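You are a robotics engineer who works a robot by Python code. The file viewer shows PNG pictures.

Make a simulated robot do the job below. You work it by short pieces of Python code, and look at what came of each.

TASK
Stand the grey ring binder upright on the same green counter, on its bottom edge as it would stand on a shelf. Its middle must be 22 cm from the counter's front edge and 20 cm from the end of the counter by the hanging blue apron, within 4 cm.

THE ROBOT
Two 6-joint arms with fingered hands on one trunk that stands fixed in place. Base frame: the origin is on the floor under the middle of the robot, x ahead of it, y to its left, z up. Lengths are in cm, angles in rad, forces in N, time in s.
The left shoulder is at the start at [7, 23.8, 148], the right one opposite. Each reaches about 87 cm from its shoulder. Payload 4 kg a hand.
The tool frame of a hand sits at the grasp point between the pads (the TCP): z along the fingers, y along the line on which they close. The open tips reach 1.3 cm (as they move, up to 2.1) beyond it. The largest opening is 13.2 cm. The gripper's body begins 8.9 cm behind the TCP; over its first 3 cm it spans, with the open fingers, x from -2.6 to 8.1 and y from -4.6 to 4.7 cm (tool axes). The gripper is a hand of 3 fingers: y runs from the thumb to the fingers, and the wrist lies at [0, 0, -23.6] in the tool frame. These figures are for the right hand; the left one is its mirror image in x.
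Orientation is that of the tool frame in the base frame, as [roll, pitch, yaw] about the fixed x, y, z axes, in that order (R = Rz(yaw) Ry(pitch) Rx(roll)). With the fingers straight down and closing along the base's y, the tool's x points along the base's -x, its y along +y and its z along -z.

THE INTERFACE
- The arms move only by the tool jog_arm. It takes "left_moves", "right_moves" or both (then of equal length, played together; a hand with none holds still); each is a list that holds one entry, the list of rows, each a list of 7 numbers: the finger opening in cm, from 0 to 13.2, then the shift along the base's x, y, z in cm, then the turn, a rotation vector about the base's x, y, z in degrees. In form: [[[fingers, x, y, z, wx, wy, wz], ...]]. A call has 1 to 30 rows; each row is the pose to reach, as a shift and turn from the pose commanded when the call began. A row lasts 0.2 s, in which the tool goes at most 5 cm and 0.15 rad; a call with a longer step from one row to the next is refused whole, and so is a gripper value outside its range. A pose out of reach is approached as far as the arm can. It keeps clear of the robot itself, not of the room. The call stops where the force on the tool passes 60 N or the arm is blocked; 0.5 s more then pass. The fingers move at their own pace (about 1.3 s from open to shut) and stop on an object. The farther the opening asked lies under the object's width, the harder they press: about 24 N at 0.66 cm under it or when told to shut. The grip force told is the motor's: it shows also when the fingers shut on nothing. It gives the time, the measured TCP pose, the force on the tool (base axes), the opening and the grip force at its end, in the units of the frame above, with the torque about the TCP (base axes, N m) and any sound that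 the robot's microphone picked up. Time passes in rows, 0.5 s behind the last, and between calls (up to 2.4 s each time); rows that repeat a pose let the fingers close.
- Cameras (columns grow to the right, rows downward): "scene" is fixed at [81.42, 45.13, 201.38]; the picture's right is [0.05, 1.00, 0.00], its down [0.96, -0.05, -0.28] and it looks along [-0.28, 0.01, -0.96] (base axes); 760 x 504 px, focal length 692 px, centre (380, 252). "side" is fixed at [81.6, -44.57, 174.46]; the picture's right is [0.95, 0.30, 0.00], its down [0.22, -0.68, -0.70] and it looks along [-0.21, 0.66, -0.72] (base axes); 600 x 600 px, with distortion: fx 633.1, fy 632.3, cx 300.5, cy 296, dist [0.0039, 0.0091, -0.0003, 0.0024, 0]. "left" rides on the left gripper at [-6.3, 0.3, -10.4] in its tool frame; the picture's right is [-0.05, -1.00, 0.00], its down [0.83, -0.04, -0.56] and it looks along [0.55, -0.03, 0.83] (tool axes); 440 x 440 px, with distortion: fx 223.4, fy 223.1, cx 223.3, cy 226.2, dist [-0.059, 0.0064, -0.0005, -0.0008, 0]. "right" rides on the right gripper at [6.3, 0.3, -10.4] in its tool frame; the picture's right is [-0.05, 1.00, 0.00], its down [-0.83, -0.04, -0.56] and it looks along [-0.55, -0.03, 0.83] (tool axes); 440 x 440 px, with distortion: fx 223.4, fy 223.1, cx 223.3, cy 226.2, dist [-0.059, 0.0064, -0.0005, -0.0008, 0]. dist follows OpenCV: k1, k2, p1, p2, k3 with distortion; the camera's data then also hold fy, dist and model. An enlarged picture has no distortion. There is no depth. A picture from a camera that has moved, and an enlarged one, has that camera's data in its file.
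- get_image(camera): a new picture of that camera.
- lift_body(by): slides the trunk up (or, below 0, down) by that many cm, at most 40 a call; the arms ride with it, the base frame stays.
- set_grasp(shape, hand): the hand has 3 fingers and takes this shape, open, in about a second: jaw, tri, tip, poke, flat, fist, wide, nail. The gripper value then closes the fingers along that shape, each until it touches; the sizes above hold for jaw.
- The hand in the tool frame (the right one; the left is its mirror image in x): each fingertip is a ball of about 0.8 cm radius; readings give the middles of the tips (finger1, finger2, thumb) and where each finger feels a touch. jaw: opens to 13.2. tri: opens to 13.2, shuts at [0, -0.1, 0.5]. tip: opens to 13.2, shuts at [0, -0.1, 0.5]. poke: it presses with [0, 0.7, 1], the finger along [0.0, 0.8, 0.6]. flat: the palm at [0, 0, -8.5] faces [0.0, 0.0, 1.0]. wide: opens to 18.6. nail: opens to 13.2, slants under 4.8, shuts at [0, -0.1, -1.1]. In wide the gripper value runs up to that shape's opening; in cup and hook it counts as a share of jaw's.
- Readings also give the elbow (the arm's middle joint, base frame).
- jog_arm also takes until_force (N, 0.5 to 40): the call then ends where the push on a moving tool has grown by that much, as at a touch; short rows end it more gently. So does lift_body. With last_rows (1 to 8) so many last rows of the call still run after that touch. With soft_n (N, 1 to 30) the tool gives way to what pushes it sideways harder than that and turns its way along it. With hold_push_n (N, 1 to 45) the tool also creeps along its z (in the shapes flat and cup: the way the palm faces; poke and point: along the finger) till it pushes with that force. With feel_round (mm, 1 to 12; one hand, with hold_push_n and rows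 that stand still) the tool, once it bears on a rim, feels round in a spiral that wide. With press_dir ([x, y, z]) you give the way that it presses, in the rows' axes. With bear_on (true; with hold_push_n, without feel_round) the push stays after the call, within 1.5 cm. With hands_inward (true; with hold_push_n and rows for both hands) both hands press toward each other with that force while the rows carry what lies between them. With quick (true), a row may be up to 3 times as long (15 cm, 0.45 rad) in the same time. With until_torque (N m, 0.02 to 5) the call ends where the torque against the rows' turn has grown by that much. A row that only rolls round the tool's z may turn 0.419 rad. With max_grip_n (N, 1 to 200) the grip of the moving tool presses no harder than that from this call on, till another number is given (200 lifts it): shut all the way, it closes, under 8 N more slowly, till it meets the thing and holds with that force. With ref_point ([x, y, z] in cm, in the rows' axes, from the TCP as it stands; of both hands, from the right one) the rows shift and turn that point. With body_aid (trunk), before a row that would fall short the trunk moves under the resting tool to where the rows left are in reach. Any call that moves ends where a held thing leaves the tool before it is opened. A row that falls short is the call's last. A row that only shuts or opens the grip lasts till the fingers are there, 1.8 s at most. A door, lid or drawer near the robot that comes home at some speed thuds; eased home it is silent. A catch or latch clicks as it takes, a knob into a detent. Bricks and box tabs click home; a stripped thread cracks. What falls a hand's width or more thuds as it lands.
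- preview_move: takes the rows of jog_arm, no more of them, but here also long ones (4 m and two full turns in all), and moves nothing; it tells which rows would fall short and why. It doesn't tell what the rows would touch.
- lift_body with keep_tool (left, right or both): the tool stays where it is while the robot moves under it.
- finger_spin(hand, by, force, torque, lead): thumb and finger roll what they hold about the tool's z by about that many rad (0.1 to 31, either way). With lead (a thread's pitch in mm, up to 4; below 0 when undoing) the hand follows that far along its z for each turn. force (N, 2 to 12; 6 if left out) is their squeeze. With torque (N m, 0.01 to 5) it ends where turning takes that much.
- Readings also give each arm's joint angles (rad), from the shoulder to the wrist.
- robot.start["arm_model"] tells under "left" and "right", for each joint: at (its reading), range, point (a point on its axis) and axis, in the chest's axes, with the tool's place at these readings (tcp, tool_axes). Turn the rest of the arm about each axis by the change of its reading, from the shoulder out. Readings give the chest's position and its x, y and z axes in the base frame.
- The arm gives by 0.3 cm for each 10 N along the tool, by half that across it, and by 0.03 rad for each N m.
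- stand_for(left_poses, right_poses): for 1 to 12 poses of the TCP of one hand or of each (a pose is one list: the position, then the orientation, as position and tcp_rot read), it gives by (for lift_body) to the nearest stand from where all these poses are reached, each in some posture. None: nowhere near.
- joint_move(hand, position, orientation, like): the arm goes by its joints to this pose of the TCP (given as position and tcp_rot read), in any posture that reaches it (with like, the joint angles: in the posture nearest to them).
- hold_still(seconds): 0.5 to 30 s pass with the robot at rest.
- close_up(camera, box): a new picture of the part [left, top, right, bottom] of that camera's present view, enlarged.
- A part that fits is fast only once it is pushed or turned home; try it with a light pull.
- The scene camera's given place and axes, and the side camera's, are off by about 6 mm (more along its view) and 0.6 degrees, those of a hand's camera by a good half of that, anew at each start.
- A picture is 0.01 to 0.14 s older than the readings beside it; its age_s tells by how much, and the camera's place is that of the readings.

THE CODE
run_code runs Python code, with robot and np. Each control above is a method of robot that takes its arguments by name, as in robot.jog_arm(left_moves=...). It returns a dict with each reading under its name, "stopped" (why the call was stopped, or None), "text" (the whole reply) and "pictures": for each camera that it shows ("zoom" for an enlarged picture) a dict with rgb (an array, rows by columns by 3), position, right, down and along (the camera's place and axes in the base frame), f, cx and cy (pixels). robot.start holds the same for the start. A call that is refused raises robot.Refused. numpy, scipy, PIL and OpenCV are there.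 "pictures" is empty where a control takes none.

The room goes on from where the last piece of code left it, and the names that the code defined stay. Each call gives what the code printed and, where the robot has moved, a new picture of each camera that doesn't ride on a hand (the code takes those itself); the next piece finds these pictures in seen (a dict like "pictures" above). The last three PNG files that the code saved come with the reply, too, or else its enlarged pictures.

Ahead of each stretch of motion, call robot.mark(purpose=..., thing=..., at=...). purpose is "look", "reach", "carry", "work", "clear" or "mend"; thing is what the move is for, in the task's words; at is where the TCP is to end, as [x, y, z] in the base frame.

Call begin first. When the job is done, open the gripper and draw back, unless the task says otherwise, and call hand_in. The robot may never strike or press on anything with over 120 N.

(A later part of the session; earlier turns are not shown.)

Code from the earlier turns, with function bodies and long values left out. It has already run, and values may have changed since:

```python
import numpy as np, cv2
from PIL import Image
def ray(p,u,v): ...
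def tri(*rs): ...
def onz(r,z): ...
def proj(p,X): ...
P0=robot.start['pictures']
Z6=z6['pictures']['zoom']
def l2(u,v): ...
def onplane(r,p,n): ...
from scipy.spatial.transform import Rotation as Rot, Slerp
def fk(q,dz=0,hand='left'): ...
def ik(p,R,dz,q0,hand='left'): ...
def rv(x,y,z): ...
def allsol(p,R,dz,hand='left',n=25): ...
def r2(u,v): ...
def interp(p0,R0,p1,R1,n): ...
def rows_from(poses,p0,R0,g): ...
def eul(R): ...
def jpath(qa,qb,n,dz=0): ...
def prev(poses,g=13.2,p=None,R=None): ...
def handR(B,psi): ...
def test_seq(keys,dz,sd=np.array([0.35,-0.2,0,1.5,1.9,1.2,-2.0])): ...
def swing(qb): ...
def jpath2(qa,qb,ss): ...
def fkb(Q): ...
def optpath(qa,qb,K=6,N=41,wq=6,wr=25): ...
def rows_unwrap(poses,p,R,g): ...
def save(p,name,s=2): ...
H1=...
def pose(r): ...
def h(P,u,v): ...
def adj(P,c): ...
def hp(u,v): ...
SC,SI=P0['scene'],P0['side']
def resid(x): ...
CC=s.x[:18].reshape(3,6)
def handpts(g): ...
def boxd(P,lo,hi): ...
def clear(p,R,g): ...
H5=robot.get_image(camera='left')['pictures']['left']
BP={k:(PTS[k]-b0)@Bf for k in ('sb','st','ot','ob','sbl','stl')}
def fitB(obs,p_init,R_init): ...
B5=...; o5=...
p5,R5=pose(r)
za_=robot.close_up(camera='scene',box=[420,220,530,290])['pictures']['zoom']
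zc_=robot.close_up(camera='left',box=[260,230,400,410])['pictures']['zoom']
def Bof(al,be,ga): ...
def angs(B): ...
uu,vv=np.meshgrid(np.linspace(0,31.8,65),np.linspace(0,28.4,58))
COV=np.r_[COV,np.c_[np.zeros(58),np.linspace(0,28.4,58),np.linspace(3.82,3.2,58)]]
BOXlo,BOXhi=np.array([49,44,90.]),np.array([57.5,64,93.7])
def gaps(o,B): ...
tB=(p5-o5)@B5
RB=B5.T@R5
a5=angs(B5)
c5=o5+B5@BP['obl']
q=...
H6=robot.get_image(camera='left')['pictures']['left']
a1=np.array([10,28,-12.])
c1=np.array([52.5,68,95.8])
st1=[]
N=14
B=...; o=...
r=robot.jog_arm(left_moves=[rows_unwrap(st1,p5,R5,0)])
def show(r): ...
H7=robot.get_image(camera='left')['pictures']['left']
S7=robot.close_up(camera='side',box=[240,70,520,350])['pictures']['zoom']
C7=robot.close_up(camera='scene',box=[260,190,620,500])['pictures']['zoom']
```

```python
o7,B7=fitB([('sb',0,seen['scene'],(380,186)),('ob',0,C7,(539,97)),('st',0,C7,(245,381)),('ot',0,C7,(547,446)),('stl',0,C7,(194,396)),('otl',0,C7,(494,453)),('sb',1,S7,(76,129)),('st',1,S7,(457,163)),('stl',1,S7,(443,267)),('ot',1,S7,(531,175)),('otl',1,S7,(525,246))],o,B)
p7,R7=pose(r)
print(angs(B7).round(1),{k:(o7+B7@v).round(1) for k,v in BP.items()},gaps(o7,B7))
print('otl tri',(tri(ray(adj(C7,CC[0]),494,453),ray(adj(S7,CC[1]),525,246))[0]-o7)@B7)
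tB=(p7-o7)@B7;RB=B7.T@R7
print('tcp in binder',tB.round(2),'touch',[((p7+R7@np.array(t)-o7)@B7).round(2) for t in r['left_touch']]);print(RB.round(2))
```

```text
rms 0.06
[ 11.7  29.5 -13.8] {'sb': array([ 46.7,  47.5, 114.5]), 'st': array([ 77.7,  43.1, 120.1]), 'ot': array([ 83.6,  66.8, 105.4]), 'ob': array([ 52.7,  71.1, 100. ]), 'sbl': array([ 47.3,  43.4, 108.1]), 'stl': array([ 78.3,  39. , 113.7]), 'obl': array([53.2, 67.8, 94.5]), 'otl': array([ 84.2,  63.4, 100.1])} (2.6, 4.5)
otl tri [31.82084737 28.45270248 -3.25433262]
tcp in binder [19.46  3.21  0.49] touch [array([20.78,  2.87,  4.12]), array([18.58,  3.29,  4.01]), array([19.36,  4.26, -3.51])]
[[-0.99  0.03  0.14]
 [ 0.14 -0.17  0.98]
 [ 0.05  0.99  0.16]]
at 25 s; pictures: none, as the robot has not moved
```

```python
a7=angs(B7);c7=o7+B7@BP['obl']
cL=np.array([47.2,77.0,89.5]);aL=np.array([19,29.5,-13.8])
def hand_for(a,c):
    B=Bof(*a);o=c-B@BP['obl'];return o+B@tB,B@RB,o,B
land=[];N=11;q=np.array(r['left_joint angles'])
for k in range(1,N+1):
    s=k/N;e_=(1-np.cos(np.pi*s))/2;ez=(1-np.cos(np.pi*s**1.35))/2
    p,R,o,B=hand_for(a7+(aL-a7)*e_,c7+(cL-c7)*np.array([e_,e_,ez]));land.append((p,R))
    q,e=ik(p,R,-19,q);print(p.round(1),gaps(o,B),q.round(2),round(e,2))
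def pivot_a(s,a0): return np.array([a0[0]+(90-a0[0])*(1-(1-s)**1.35),a0[1]*(1-s**1.25),a0[2]*(1-s**1.8)])
piv=[]
for s in np.linspace(0,1,15)[1:]:
    a=pivot_a(s,aL);p,R,o,B=hand_for(a,cL);piv.append((p,R))
    q,e=ik(p,R,-19,q);pts=fk(q,-19)[2];print(a.round(),p.round(1),gaps(o,B),q.round(2),round(e,2),pts[3].round(),pts[5].round())
print(robot.preview_move(left_moves=[rows_unwrap(land+piv+[(p+[0.5,-10,1],R)],p7,R7,0)])['text'])
```

```text
[ 66.5  45.9 113.6] (2.6, 4.5) [ 0.72  0.03  0.    1.41  2.06  1.46 -2.01] 0.0
[ 66.1  46.6 113.6] (2.8, 4.4) [ 0.71  0.04  0.    1.43  2.07  1.46 -2.01] 0.0
[ 65.4  47.5 113.5] (3.0, 4.2) [ 0.69  0.07  0.    1.45  2.1   1.46 -2.  ] 0.0
[ 64.6  48.8 113.4] (3.2, 3.8) [ 0.67  0.1   0.    1.49  2.13  1.47 -2.  ] 0.0
[ 63.7  50.3 113.1] (3.3, 3.2) [ 0.64  0.14  0.    1.52  2.17  1.47 -1.98] 0.0
[ 62.8  51.8 112.6] (3.4, 2.5) [ 0.61  0.19  0.    1.55  2.21  1.48 -1.96] 0.0
[ 61.8  53.2 112.1] (3.6, 1.7) [ 0.58  0.23  0.    1.58  2.25  1.48 -1.94] 0.0
[ 61.   54.5 111.5] (3.6, 0.9) [ 0.55  0.28  0.    1.59  2.29  1.48 -1.91] 0.0
[ 60.4  55.5 111. ] (3.6, 0.2) [ 0.52  0.31  0.    1.61  2.32  1.48 -1.88] 0.0
[ 60.   56.1 110.6] (3.6, -0.3) [ 0.51  0.33  0.    1.61  2.34  1.48 -1.86] 0.0
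[ 59.8  56.3 110.5] (3.5, -0.5) [ 0.5   0.34  0.    1.61  2.34  1.48 -1.86] 0.0
[ 26.  28. -14.] [ 58.7  57.2 111.9] (3.7, -0.5) [ 0.5   0.36  0.    1.64  2.33  1.5  -1.75] 0.0 [ 24.  35. 104.] [ 52.  35. 119.]
[ 32.  27. -13.] [ 57.5  57.8 113. ] (3.8, -0.5) [ 0.48  0.38  0.    1.67  2.31  1.53 -1.65] 0.0 [ 23.  36. 104.] [ 51.  36. 119.]
[ 39.  25. -13.] [ 56.1  58.2 113.9] (3.8, -0.5) [ 0.46  0.39  0.    1.7   2.28  1.55 -1.54] 0.0 [ 23.  36. 104.] [ 51.  36. 119.]
[ 45.  23. -12.] [ 54.5  58.4 114.5] (3.7, -0.5) [ 0.44  0.41  0.    1.74  2.24  1.58 -1.44] 0.0 [ 22.  37. 104.] [ 50.  36. 119.]
[ 51.  21. -12.] [ 53.   58.3 114.9] (3.5, -0.5) [ 0.41  0.41  0.    1.77  2.2   1.6  -1.33] 0.0 [ 21.  37. 103.] [ 49.  35. 119.]
[ 57.  19. -11.] [ 51.3  58.1 115.1] (3.3, -0.5) [ 0.38  0.41  0.    1.8   2.15  1.62 -1.22] 0.0 [ 21.  37. 103.] [ 48.  35. 118.]
[ 62.  17. -10.] [ 49.8  57.8 115. ] (3.1, -0.5) [ 0.34  0.4   0.    1.83  2.09  1.64 -1.12] 0.0 [ 20.  36. 102.] [ 48.  34. 117.]
[67. 15. -9.] [ 48.3  57.2 114.7] (2.9, -0.5) [ 0.31  0.38  0.    1.85  2.02  1.66 -1.01] 0.0 [ 19.  36. 102.] [ 47.  34. 116.]
[72. 13. -8.] [ 46.9  56.5 114.2] (2.6, -0.5) [ 0.28  0.36  0.    1.86  1.95  1.67 -0.91] 0.0 [ 18.  35. 101.] [ 46.  33. 115.]
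[77. 10. -6.] [ 45.7  55.7 113.4] (2.4, -0.5) [ 0.25  0.32  0.    1.86  1.87  1.67 -0.8 ] 0.0 [ 17.  34. 100.] [ 46.  32. 113.]
[81.  8. -5.] [ 44.7  54.8 112.5] (2.2, -0.5) [ 0.22  0.28  0.    1.84  1.79  1.68 -0.69] 0.0 [ 17.  33. 100.] [ 46.  31. 112.]
[85.  5. -3.] [ 43.9  53.8 111.4] (2.0, -0.5) [ 0.2   0.24  0.    1.81  1.7   1.68 -0.58] 0.0 [16. 31. 99.] [ 46.  30. 110.]
[88.  3. -2.] [ 43.5  52.8 110.2] (1.8, -0.5) [ 0.2   0.19  0.    1.76  1.62  1.69 -0.47] 0.0 [16. 30. 99.] [ 46.  30. 108.]
[90.  0. -0.] [ 43.5  51.8 109. ] (1.2, -0.5) [ 0.21  0.15  0.    1.68  1.54  1.7  -0.37] 0.0 [16. 29. 99.] [ 47.  29. 106.]
every row is in reach
left fingertips at the last pose, as now bent (base frame): [[39.8, 41.6, 111.2], [39.8, 41.9, 108.8], [48.6, 43.0, 109.7]]
at 25 s; pictures: scene, side
```

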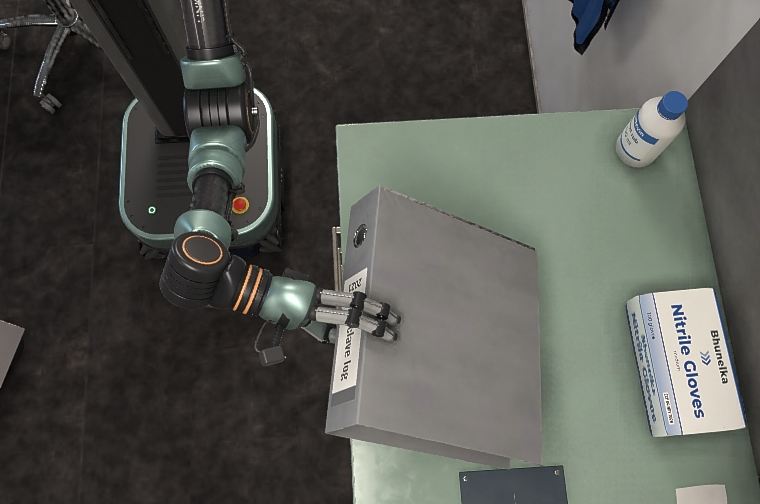

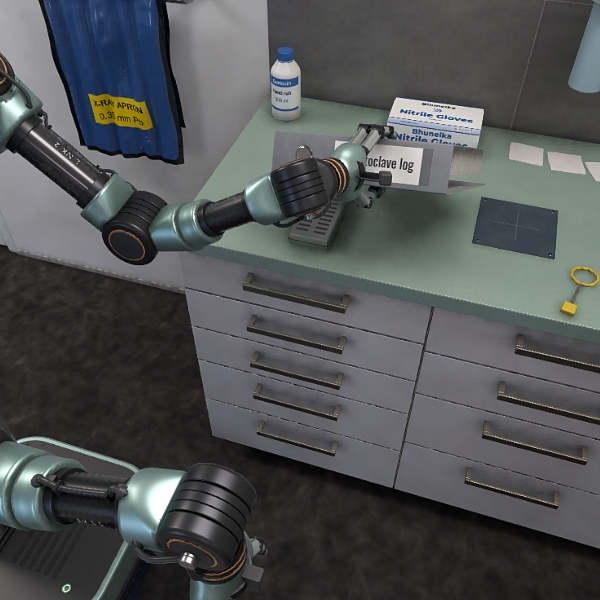

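```python
robot.mark(purpose='carry',thing='grey ring binder',at=[43.5,51.8,109.3])
r=robot.jog_arm(left_moves=[rows_unwrap(land,p7,R7,0)])
show(r)
def look(tag,o,B,sbox=[220,50,500,330],cbox=[300,130,660,440]):
    Sx=robot.close_up(camera='side',box=sbox)['pictures']['zoom'];Cx=robot.close_up(camera='scene',box=cbox)['pictures']['zoom']
    for P,ci,nm in ((Sx,1,'s'),(Cx,0,'c')):
        im=P['rgb'].copy()
        for k,v in BP.items():
            u,w=proj(adj(P,CC[ci]),o+B@v);cv2.circle(im,(int(round(u)),int(round(w))),2,(255,0,0),-1)
        Image.fromarray(im).save(nm+tag+'.png')
    print({k:(proj(adj(Sx,CC[1]),o+B@v).round().tolist(),proj(adj(Cx,CC[0]),o+B@v).round().tolist()) for k,v in BP.items()})
    return Sx,Cx
def pred(r):
    p,R=pose(r);B=R@RB.T;return p-B@tB,B
H8=robot.get_image(camera='left')['pictures']['left'];save(H8,'h8.png')
S8,C8=look('8',*pred(r))
```

```text
t: 28.1
left_position: [60.04, 56.2, 111.14]
left_tcp_rot: [1.873, 0.298, 2.904]
left_force: [0.5, 1.0, -0.6]
left_wrist_torque: [0.02, 0.02, 0.01]
left_finger_gap: 1.94
left_finger_force: 0.1
left_shape: jaw
left_fingertips: [[-1.2, 1.98, 0.54], [1.26, 1.89, 0.57], [0.02, -1.81, 0.49]]
left_joint angles: [0.496, 0.335, 0.0, 1.635, 2.321, 1.477, -1.874]
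left_elbow: [23.93, 34.22, 104.2]
left joints allow a turn about the tool's z of: [1.047, -4.887]
trunk travel left (down, up): [-73.7, 20.3]
stopped in row 11 (left hand): the held thing left the tool; the commanded pose is now the measured one
{'sb': ([86.0, 151.0], [319.0, 33.0]), 'st': ([427.0, 130.0], [329.0, 368.0]), 'ot': ([516.0, 149.0], [606.0, 447.0]), 'ob': ([222.0, 163.0], [555.0, 136.0]), 'sbl': ([89.0, 237.0], [271.0, 79.0]), 'stl': ([427.0, 228.0], [271.0, 402.0]), 'obl': ([224.0, 224.0], [509.0, 167.0]), 'otl': ([514.0, 215.0], [550.0, 468.0])}
at 29 s; pictures: scene, side, h8.png, s8.png, c8.png
```

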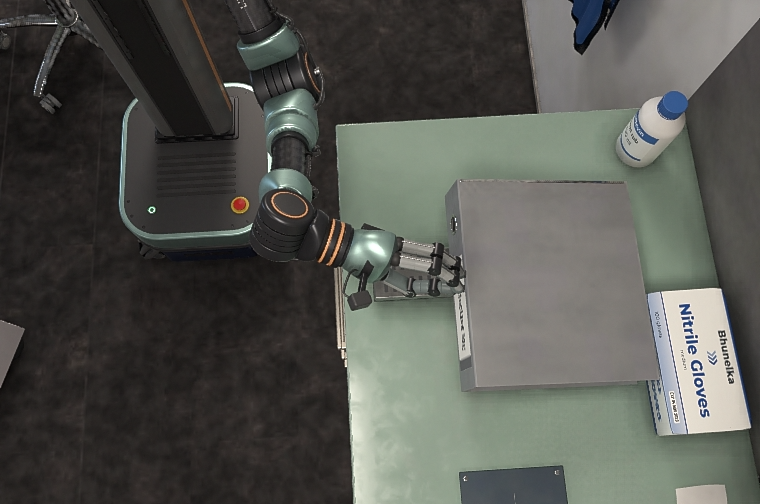

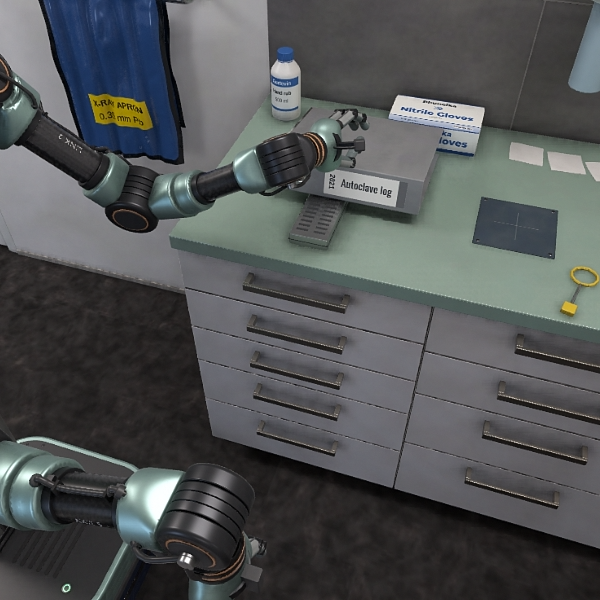

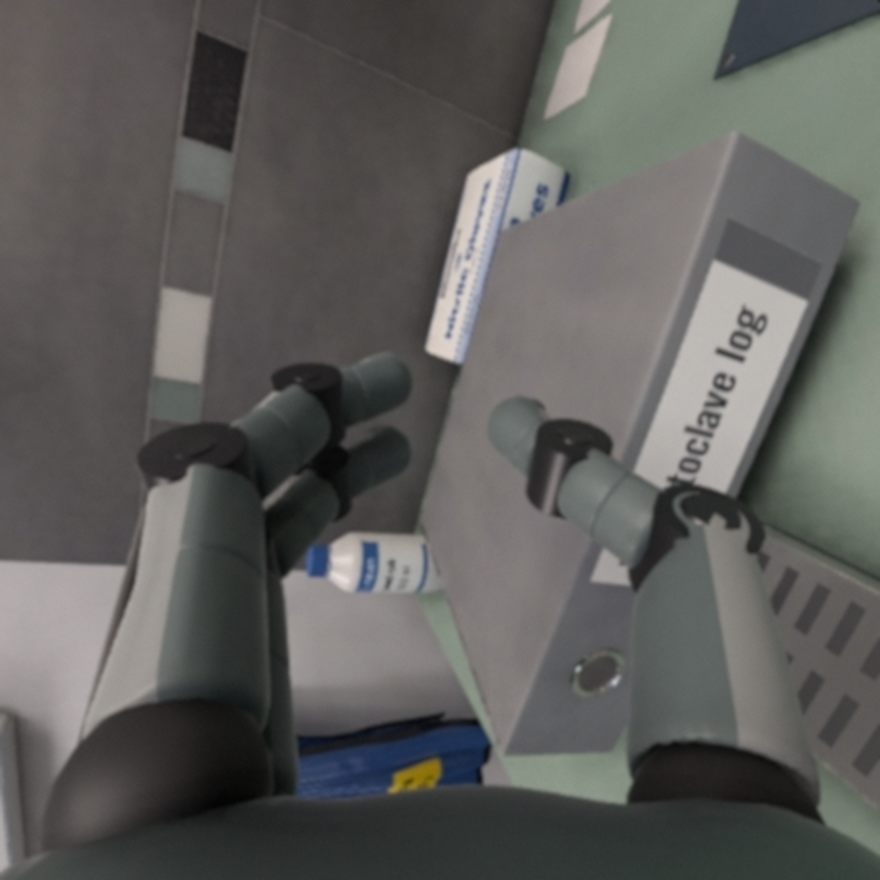

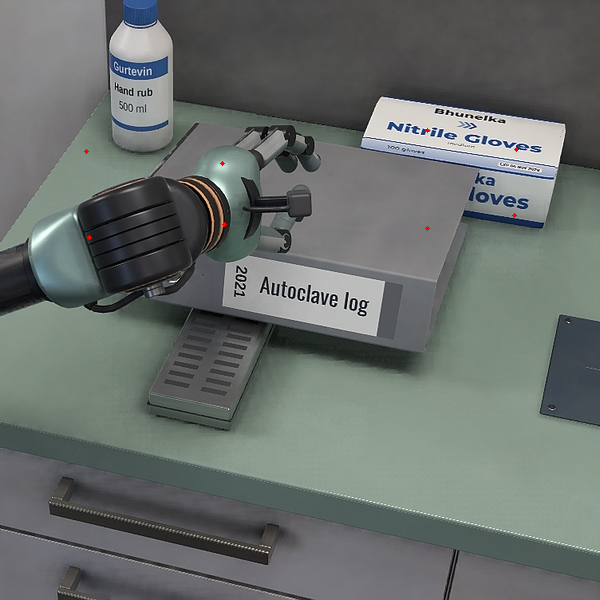

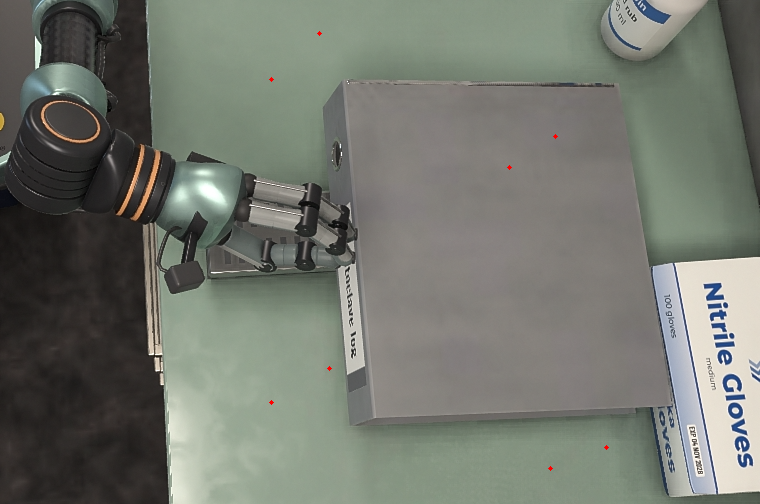

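```python
robot.mark(purpose='mend',thing='grey ring binder',at=[60,56,111])
C9=robot.close_up(camera='scene',box=[360,150,700,410])['pictures']['zoom'];save(C9,'c9.png',1)
S9=robot.close_up(camera='side',box=[270,90,490,260])['pictures']['zoom'];save(S9,'s9.png',1)
G=robot.get_image(camera='scene')['pictures']['scene']
a=P0['scene']['rgb'].astype(float);b=G['rgb'].astype(float)
Image.fromarray(np.clip((a+b)/2,0,255).astype('uint8')[60:504,330:760]).resize((860,888),Image.LANCZOS).save('blend.png')
```

```text
at 29 s; pictures: c9.png, s9.png, blend.png
```

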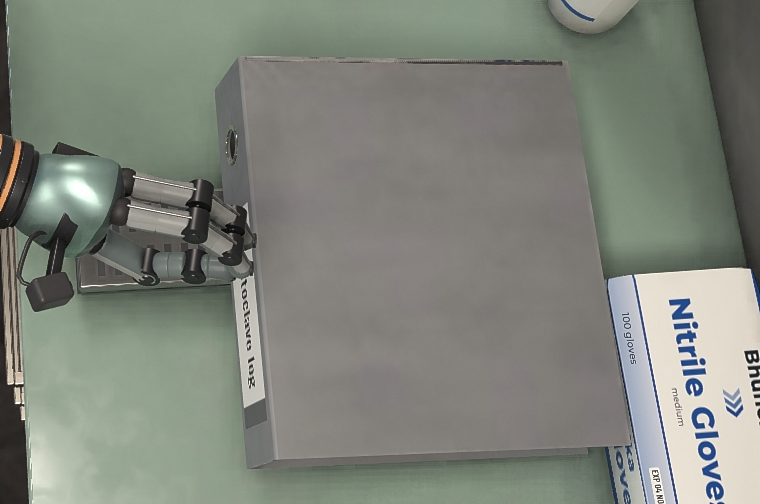

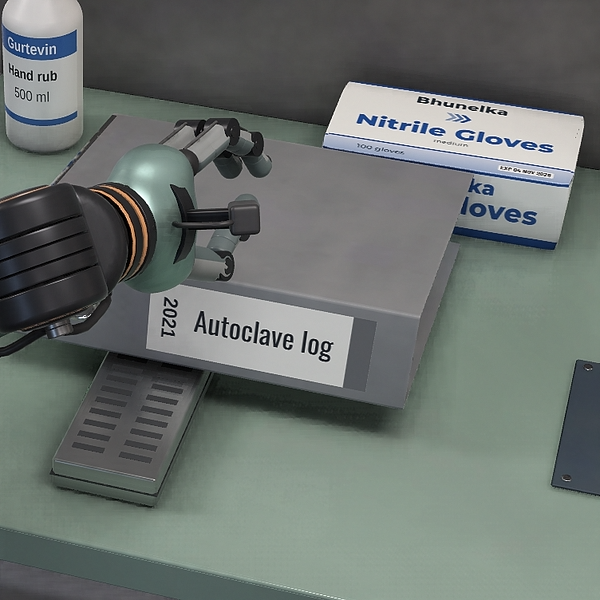

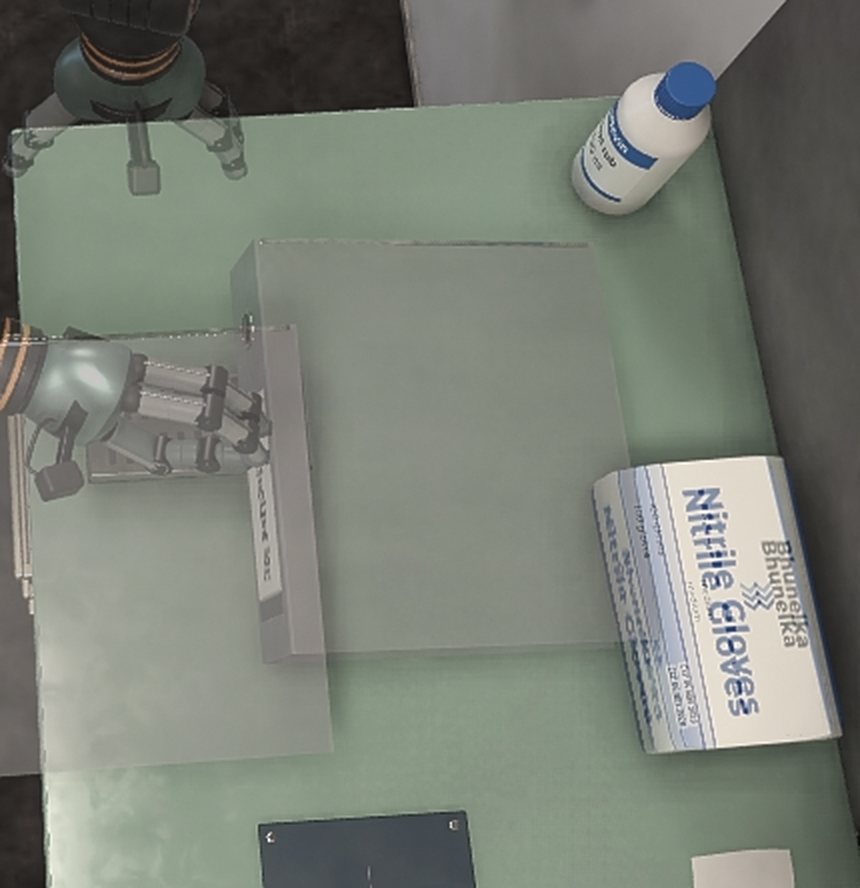

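```python
o9,B9=fitB([('sb',0,C9,(241,56)),('ob',0,C9,(567,61)),('st',0,C9,(274,459)),('ot',0,C9,(631,445)),('stl',0,C9,(248,468)),('sbl',0,C9,(215,92)),('otl',0,C9,(589,454)),
 ('st',1,S9,(421,315)),('stl',1,S9,(404,408)),('ot',1,S9,(474,170)),('otl',1,S9,(461,244)),('ob',1,S9,(116,115)),('sb',2,H8,hp(502,756)),('st',2,H8,hp(736,131)),('stl',2,H8,hp(859,205)),('sbl',2,H8,hp(611,752))],np.array([41,60,98.]),np.eye(3))
print(angs(B9).round(1),{k:(o9+B9@v).round(1) for k,v in BP.items()})
S9a,C9a=adj(S9,CC[1]),adj(C9,CC[0])
print('box foot',onz(ray(S9a,52,484),90),onz(ray(S9a,154,508),90),'top',tri(ray(S9a,157,479),ray(C9a,79,287)),onz(ray(S9a,52,458),93.5))
print('gloves now',onz(ray(S9a,556,249),90),tri(ray(S9a,324,134),ray(C9a,608,279)),tri(ray(S9a,349,83),ray(C9a,751,268)))
print('gloves start',onz(ray(adj(SI,CC[1]),475,159),90),onz(ray(adj(SI,CC[1]),385,148),90),tri(ray(adj(SI,CC[1]),388,121),ray(adj(SC,CC[0]),638,295)))
print('bottle',onz(ray(adj(SI,CC[1]),287,121),90),tri(ray(adj(SC,CC[0]),675,102),ray(adj(SI,CC[1]),286,50)))
print('wall',onz(ray(adj(SC,CC[0]),690,130),90),onz(ray(adj(SC,CC[0]),755,480),90))
```

```text
rms 0.07
[ 0.4  7.8 -0.5] {'sb': array([ 40.9,  59.8, 100.9]), 'st': array([ 72.7,  59.6, 101.1]), 'ot': array([72.9, 87.8, 96.5]), 'ob': array([41.2, 87.9, 96.4]), 'sbl': array([41. , 58.7, 93.3]), 'stl': array([72.8, 58.4, 93.6]), 'obl': array([41.2, 87. , 90. ]), 'otl': array([73. , 86.7, 90.3])}
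box foot [49.29 46.3  90.  ] [57.23 46.06 90.  ] top (array([57.3 , 46.07, 92.84]), [0.07, 0.07]) [49.72 45.21 93.5 ]
gloves now [80.88 88.66 90.  ] (array([60.03, 87.54, 97.93]), [0.1, 0.1]) (array([59.65, 99.78, 96.31]), [0.06, 0.06])
gloves start [81.25 87.56 90.  ] [60.22 85.75 90.  ] (array([60.04, 86.49, 96.81]), [0.06, 0.06])
bottle [33.9  90.27 90.  ] (array([ 33.05,  92.73, 107.27]), [0.06, 0.06])
wall [ 29.7  103.15  90.  ] [ 88.25 102.29  90.  ]
at 29 s; pictures: none, as the robot has not moved
```

```python
BOXlo,BOXhi=np.array([49.0,45.7,90.]),np.array([57.5,64.2,92.9])
print('lower edge',tri(ray(S9a,404,408),ray(adj(H8,CC[2]),*hp(859,205)),ray(C9a,248,468)),'upper',tri(ray(S9a,421,315),ray(adj(H8,CC[2]),*hp(736,131)),ray(C9a,274,459)))
def handpts2(ty):
    out=[]
    for xs,sg,base,pip,Lr in ((-1.2,1,(3.0,-9.1),(5.88,-4.85),5.6),(1.2,1,(3.0,-9.1),(5.88,-4.85),5.6),(0,-1,(3.2,-8.8),(5.73,-4.3),5.07)):
        tip=(ty,pip[1]+np.sqrt(Lr**2-(ty-pip[0])**2))
        for a,b,r0,r1 in ((base,pip,1.1,1.15),(pip,tip,1.1,0.85)):
            for t in np.linspace(0,1,9):
                out.append([xs,sg*(a[0]+(b[0]-a[0])*t),a[1]+(b[1]-a[1])*t,r0+(r1-r0)*t])
    return np.array(out)
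def clear2(p,R,ty,o=None,B=None):
    o=o9 if o is None else o;B=B9 if B is None else B
    Hh=handpts2(ty);W=p+Hh[:,:3]@R.T;Bq=(W-o)@B
    half=3.82-0.6*np.clip(Bq[:,1],0,28)/28.4
    d=np.linalg.norm(np.c_[np.maximum(0,np.maximum(-Bq[:,0],Bq[:,0]-31.8)),np.maximum(0,-Bq[:,1]),np.maximum(0,np.abs(Bq[:,2])-half)],axis=1)-Hh[:,3]
    return [round(float(x),2) for x in (d[:36].min(),d[36:].min(),(W[:,2]-Hh[:,3]-90).min(),(boxd(W,BOXlo,BOXhi)-Hh[:,3]).min())]
p8,R8=pose(r);q8=np.array(r['left_joint angles'])
for hh in (23,25,27):
  for ps in (15,25):
    Rg2=rv(-1.5,0,0)@handR(B9,ps);pg2=o9+B9@np.array([hh,4.4,0.05])
    q,e=ik(pg2,Rg2,-19,q8);pts=fk(q,-19)[2]
    print(hh,ps,pg2.round(1),clear2(pg2,Rg2,5.5),q.round(2),round(e,2),pts[3].round(),pts[5].round())
```

```text
lower edge (array([72.75, 58.47, 93.57]), [0.08, 0.07, 0.07]) upper (array([ 72.77,  59.53, 101.18]), [0.09, 0.08, 0.03])
23 15 [64.  63.5 96.7] [0.62, 0.32, 0.33, 3.51] [ 0.63  0.31  0.    0.82  1.95  1.08 -1.5 ] 0.0 [ 27.  34. 106.] [ 58.  41. 100.]
23 25 [64.  63.5 96.7] [0.29, 0.14, 0.34, 2.24] [ 0.47  0.38  0.    1.05  2.07  0.94 -1.57] 0.0 [ 23.  36. 104.] [ 54.  42. 100.]
25 15 [66.  63.4 96.7] [0.62, 0.32, 0.35, 5.4] [ 0.75  0.29  0.    0.63  1.87  1.04 -1.41] 0.0 [ 30.  33. 109.] [ 60.  41. 100.]
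25 25 [66.  63.4 96.7] [0.29, 0.14, 0.36, 4.02] [ 0.56  0.35  0.    0.92  2.    0.91 -1.52] 0.0 [ 25.  35. 105.] [ 56.  42. 100.]
27 15 [68.  63.4 96.8] [0.62, 0.32, 0.36, 7.32] [ 0.99  0.27  0.    0.19  1.68  0.99 -1.18] 0.11 [ 34.  32. 115.] [ 62.  41. 100.]
27 25 [68.  63.4 96.8] [0.29, 0.14, 0.37, 5.91] [ 0.66  0.33  0.    0.76  1.92  0.87 -1.45] 0.0 [ 28.  34. 107.] [ 58.  42. 100.]
at 29 s; pictures: none, as the robot has not moved
```

```python
Rg2=rv(-1.5,0,0)@handR(B9,18);pg2=o9+B9@np.array([25.5,4.4,0.05])
pp2=pg2-B9[:,1]*7.6
sl=Slerp([0,1],Rot.from_matrix([R8,Rg2]));N=9;app=[];q=q8
for k in range(1,N+1):
    s=k/N;e_=(1-np.cos(np.pi*s))/2
    p=p8+(pp2-p8)*np.array([1-(1-e_)**1.6,e_,e_]);R=sl(1-(1-e_)**1.4).as_matrix();app.append((p,R))
    q,e=ik(p,R,-19,q);print(p.round(1),clear2(p,R,5.5),q.round(2),round(e,2))
rw=rows_unwrap(app,p8,R8,9.4)
t=robot.preview_move(left_moves=[rows_unwrap(app+[(pg2,Rg2)],p8,R8,9.4)])['text'];print(t)
if t.startswith('every row'):
    robot.mark(purpose='mend',thing='grey ring binder',at=[float(a) for a in pg2])
    r=robot.jog_arm(left_moves=[rw]);show(r)
    H10=robot.get_image(camera='left')['pictures']['left'];save(H10,'h10.png')
    save(robot.close_up(camera='side',box=[300,130,450,270])['pictures']['zoom'],'s10.png',1)
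```

```text
[ 60.3  56.2 110.7] [13.38, 5.58, 14.63, 12.4] [ 0.51  0.32  0.    1.59  2.3   1.45 -1.87] 0.0
[ 61.2  56.2 109.6] [12.33, 4.72, 13.41, 11.51] [ 0.51  0.3   0.    1.54  2.26  1.41 -1.86] 0.0
[ 62.4  56.1 107.8] [10.71, 3.76, 11.57, 10.24] [ 0.52  0.27  0.    1.45  2.2   1.35 -1.83] 0.0
[ 63.7  56.1 105.6] [8.71, 3.22, 9.32, 8.64] [ 0.54  0.25  0.    1.33  2.13  1.28 -1.79] 0.0
[ 64.9  56.  103.3] [6.57, 2.74, 6.95, 7.39] [ 0.56  0.22  0.    1.21  2.05  1.23 -1.74] 0.0
[ 65.7  56.  101.1] [4.58, 2.32, 4.75, 6.68] [ 0.59  0.2   0.    1.09  1.98  1.18 -1.67] 0.0
[66.2 55.9 99.3] [3.01, 2.01, 2.96, 6.28] [ 0.61  0.19  0.    0.99  1.92  1.15 -1.61] 0.0
[66.4 55.9 98.2] [2.06, 2.1, 1.8, 5.92] [ 0.62  0.19  0.    0.94  1.89  1.14 -1.57] 0.0
[66.4 55.9 97.8] [1.76, 2.24, 1.39, 5.77] [ 0.62  0.19  0.    0.92  1.88  1.13 -1.56] 0.0
every row is in reach
left fingertips at the last pose, as now bent (base frame): [[67.8, 63.6, 97.8], [65.5, 64.5, 97.6], [66.6, 63.5, 95.4]]

t: 31.4
left_position: [66.52, 55.84, 97.59]
left_tcp_rot: [1.723, 0.057, 2.825]
left_force: [0.0, 0.0, -0.9]
left_wrist_torque: [0.0, 0.01, 0.0]
left_finger_gap: 9.02
left_finger_force: 0.1
left_shape: jaw
left_fingertips: [[-1.24, 5.46, 0.48], [1.22, 5.37, 0.53], [0.05, -5.61, 0.43]]
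left_joint angles: [0.607, 0.187, 0.0, 0.937, 1.881, 1.138, -1.559]
left_elbow: [26.98, 29.9, 104.86]
left joints allow a turn about the tool's z of: [1.396, -4.538]
trunk travel left (down, up): [-73.7, 20.3]
at 31 s; pictures: scene, side, h10.png, s10.png
```

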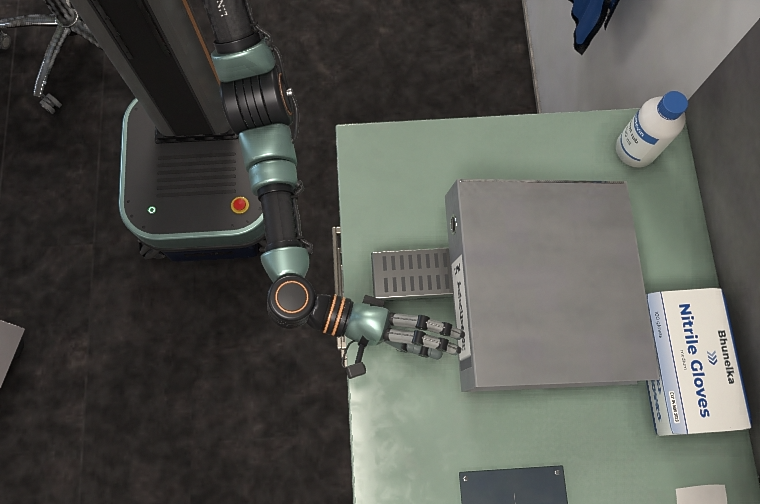

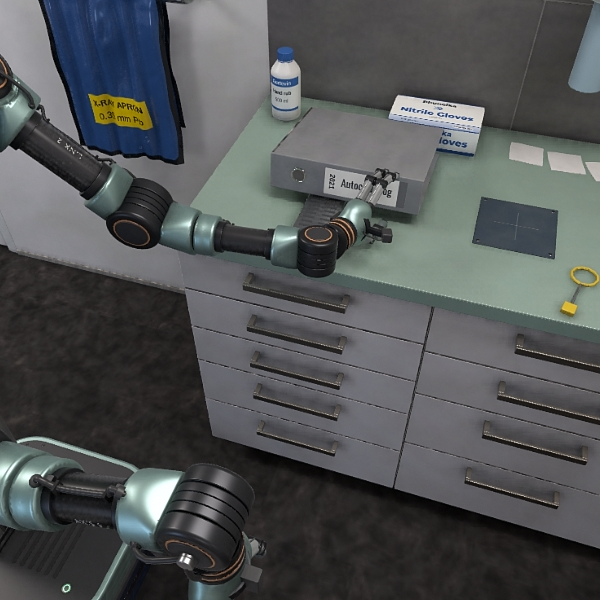

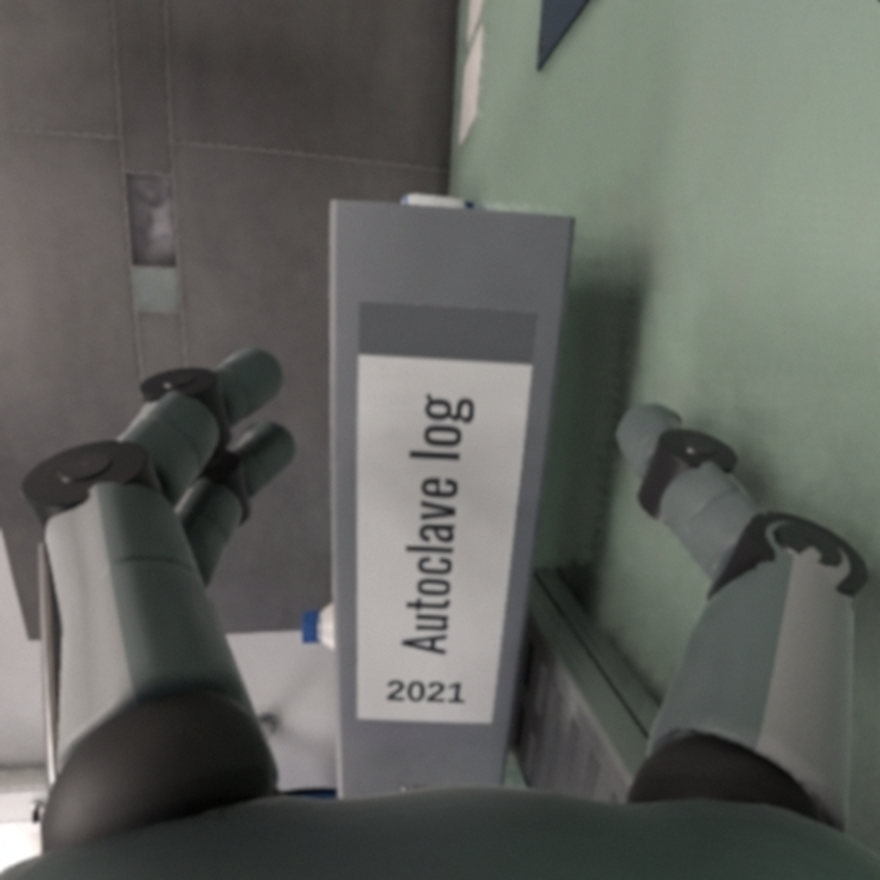

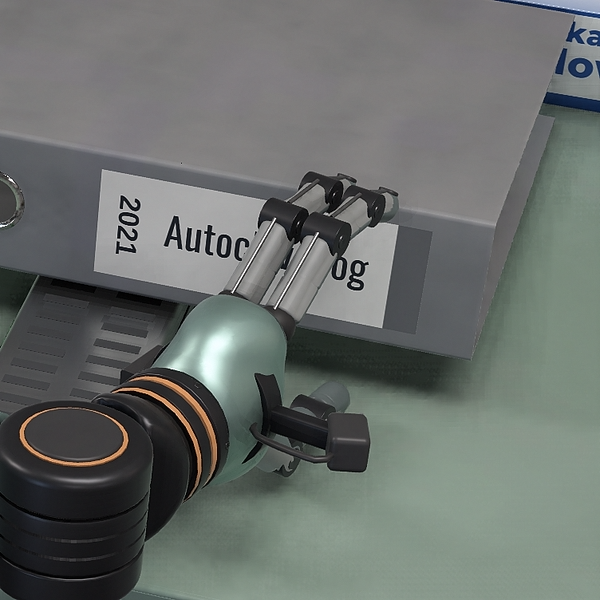

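```python
p10,R10=pose(r);Ha=adj(H10,CC[2])
def tool_pt(P,p,R,uv,xt):
    X=onplane(ray(adj(P,CC[2]),*hp(*uv)),p+R[:,0]*xt,R[:,0]);return (R.T@(X-p)).round(2)
pH1=np.array([66.69,34.9,118.12]);RH1=Rot.from_euler('xyz',[2.002,0.268,2.345]).as_matrix()
for xt in (-1.0,-1.2):
    print(xt,'open',tool_pt(H1,pH1,RH1,(770,533),xt),tool_pt(H1,pH1,RH1,(747,452),xt),'now',tool_pt(H10,p10,R10,(806,541),xt),tool_pt(H10,p10,R10,(692,450),xt))
print('finger open',tool_pt(H1,pH1,RH1,(100,468),-2.3),tool_pt(H1,pH1,RH1,(142,383),-2.2),'now',tool_pt(H10,p10,R10,(86,467),-2.3),tool_pt(H10,p10,R10,(176,383),-2.2))
print('tips',tool_pt(H10,p10,R10,(648,433),0),r['left_fingertips'])
print('spine edges',[onplane(ray(Ha,*hp(*uv)),o9,B9[:,1]) for uv in [(331,200),(331,450),(574,217),(548,450),(520,680)]])
print('counter',tri(ray(Ha,*hp(538,70)),ray(adj(SC,CC[0]),563,465)))
```

```text
-1.0 open [-1.   -5.7  -4.69] [-0.99 -6.86 -1.9 ] now [-1.   -6.59 -4.93] [-1.   -5.74 -1.95]
-1.2 open [-1.2  -5.46 -4.9 ] [-1.2  -6.58 -2.23] now [-1.2  -6.33 -5.14] [-1.2  -5.52 -2.28]
finger open [-2.3   5.52 -5.25] [-2.2   6.65 -2.19] now [-2.3   5.55 -5.31] [-2.19  5.77 -2.17]
tips [ 0.   -5.9   0.46] [[-1.24, 5.46, 0.48], [1.22, 5.37, 0.53], [0.05, -5.61, 0.43]]
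spine edges [array([ 72.95,  59.51, 100.92]), array([ 64.93,  59.59, 100.96]), array([72.99, 58.47, 93.37]), array([65.29, 58.53, 93.32]), array([55.01, 58.6 , 93.21])]
counter (array([84.52, 73.27, 90.  ]), [0.19, 0.19])
at 31 s; pictures: none, as the robot has not moved
```

```python
pg2=o9+B9@np.array([25.5,5.0,0]);pg2[2]=97.25;print(pg2)
N=8;ins=[(p10+(pg2-p10)*(k/N),R10) for k in range(1,N+1)]
robot.mark(purpose='mend',thing='grey ring binder',at=[float(a) for a in pg2])
r=robot.jog_arm(left_moves=[rows_unwrap(ins,p10,R10,9.4)],until_force=5);show(r)
H11=robot.get_image(camera='left')['pictures']['left'];save(H11,'h11.png')
save(robot.close_up(camera='side',box=[300,130,450,270])['pictures']['zoom'],'s11.png',1)
```

```text
[66.5002446  64.02352073 97.25      ]

t: 35.1
left_position: [66.53, 63.94, 97.23]
left_tcp_rot: [1.724, 0.057, 2.825]
left_force: [-0.8, -0.8, -0.3]
left_wrist_torque: [-0.03, 0.02, 0.03]
left_finger_gap: 9.02
left_finger_force: 0.1
left_shape: jaw
left_fingertips: [[-1.24, 5.46, 0.48], [1.22, 5.37, 0.53], [0.05, -5.61, 0.43]]
left_touch: [-, -, [0.16, -4.67, -5.25]]
left_joint angles: [0.686, 0.319, 0.0, 0.747, 1.93, 1.002, -1.477]
left_elbow: [28.55, 34.11, 107.25]
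left joints allow a turn about the tool's z of: [1.396, -4.363]
trunk travel left (down, up): [-73.7, 20.3]
at 35 s; pictures: scene, side, h11.png, s11.png
```

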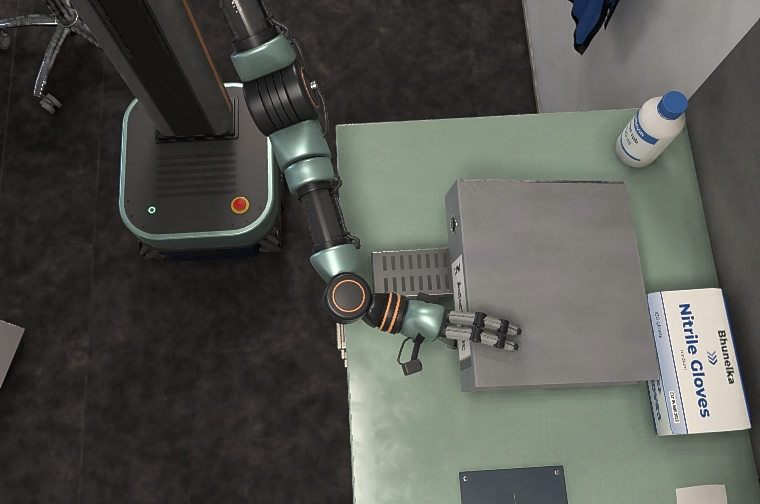

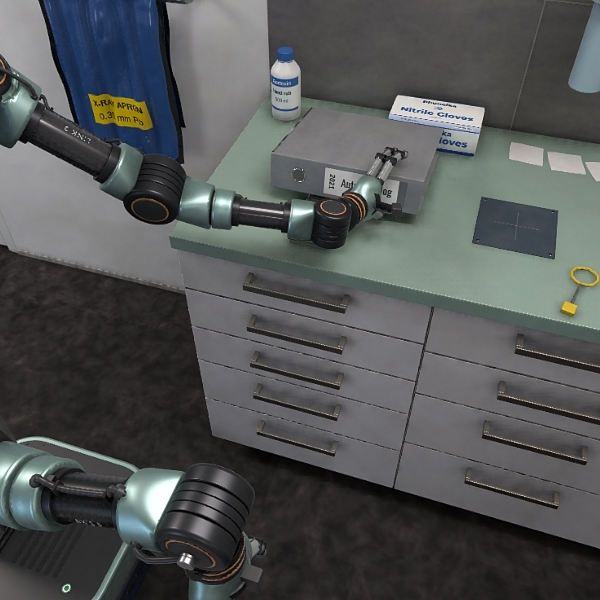

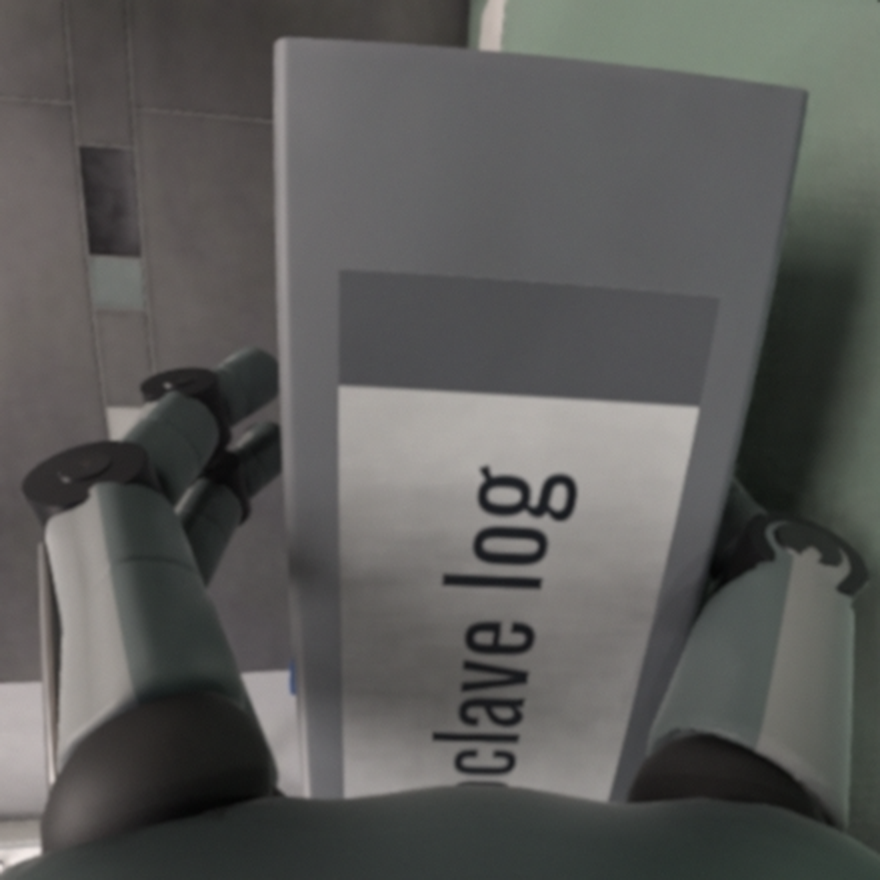

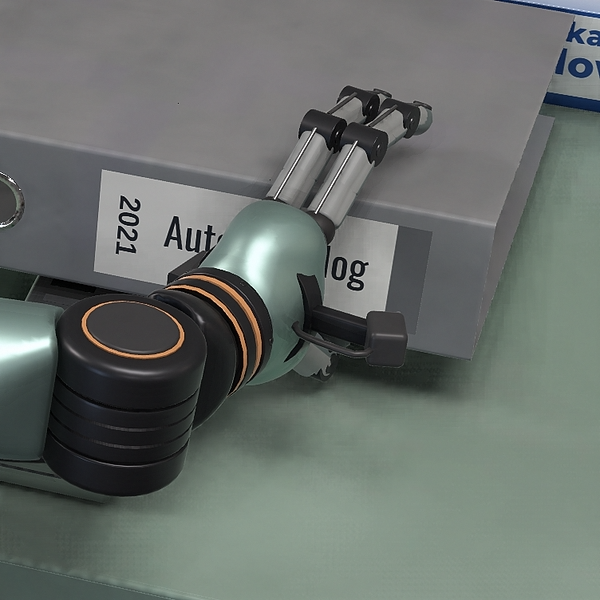

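```python
robot.mark(purpose='mend',thing='grey ring binder',at=[66.5,63.65,97.05])
d=[0,-0.3,-0.15,0,0,0]
r=robot.jog_arm(left_moves=[[[8.4]+d,[0]+d,[0]+d]]);show(r)
H12=robot.get_image(camera='left')['pictures']['left'];save(H12,'h12.png')
S12,C12=look('12',o9,B9,sbox=[260,90,460,260],cbox=[380,150,700,410])
```

```text
t: 38.0
left_position: [66.46, 63.72, 97.15]
left_tcp_rot: [1.719, 0.055, 2.825]
left_force: [0.6, 0.6, -0.1]
left_mean force: [0.4, 1.07, 0.14]
left_wrist_torque: [0.17, -0.02, -0.03]
left_finger_gap: 6.87
left_finger_force: 23.9
left_shape: jaw
left_fingertips: [[-1.22, 3.91, 0.54], [1.23, 3.82, 0.46], [0.0, -4.78, 0.38]]
left_touch: [[-1.06, 3.44, 0.52], [1.19, 3.4, 0.45], [-0.03, -4.25, 0.36]]
left_joint angles: [0.684, 0.314, 0.0, 0.747, 1.916, 1.007, -1.468]
left_elbow: [28.48, 33.94, 107.3]
left joints allow a turn about the tool's z of: [1.396, -4.363]
trunk travel left (down, up): [-73.7, 20.3]
{'sb': ([33.0, 235.0], [219.0, 57.0]), 'st': ([491.0, 317.0], [256.0, 458.0]), 'ot': ([551.0, 160.0], [612.0, 445.0]), 'ob': ([156.0, 96.0], [548.0, 61.0]), 'sbl': ([32.0, 334.0], [196.0, 92.0]), 'stl': ([474.0, 420.0], [227.0, 470.0]), 'obl': ([152.0, 171.0], [513.0, 90.0]), 'otl': ([538.0, 237.0], [570.0, 455.0])}
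at 38 s; pictures: scene, side, h12.png, s12.png, c12.png
```

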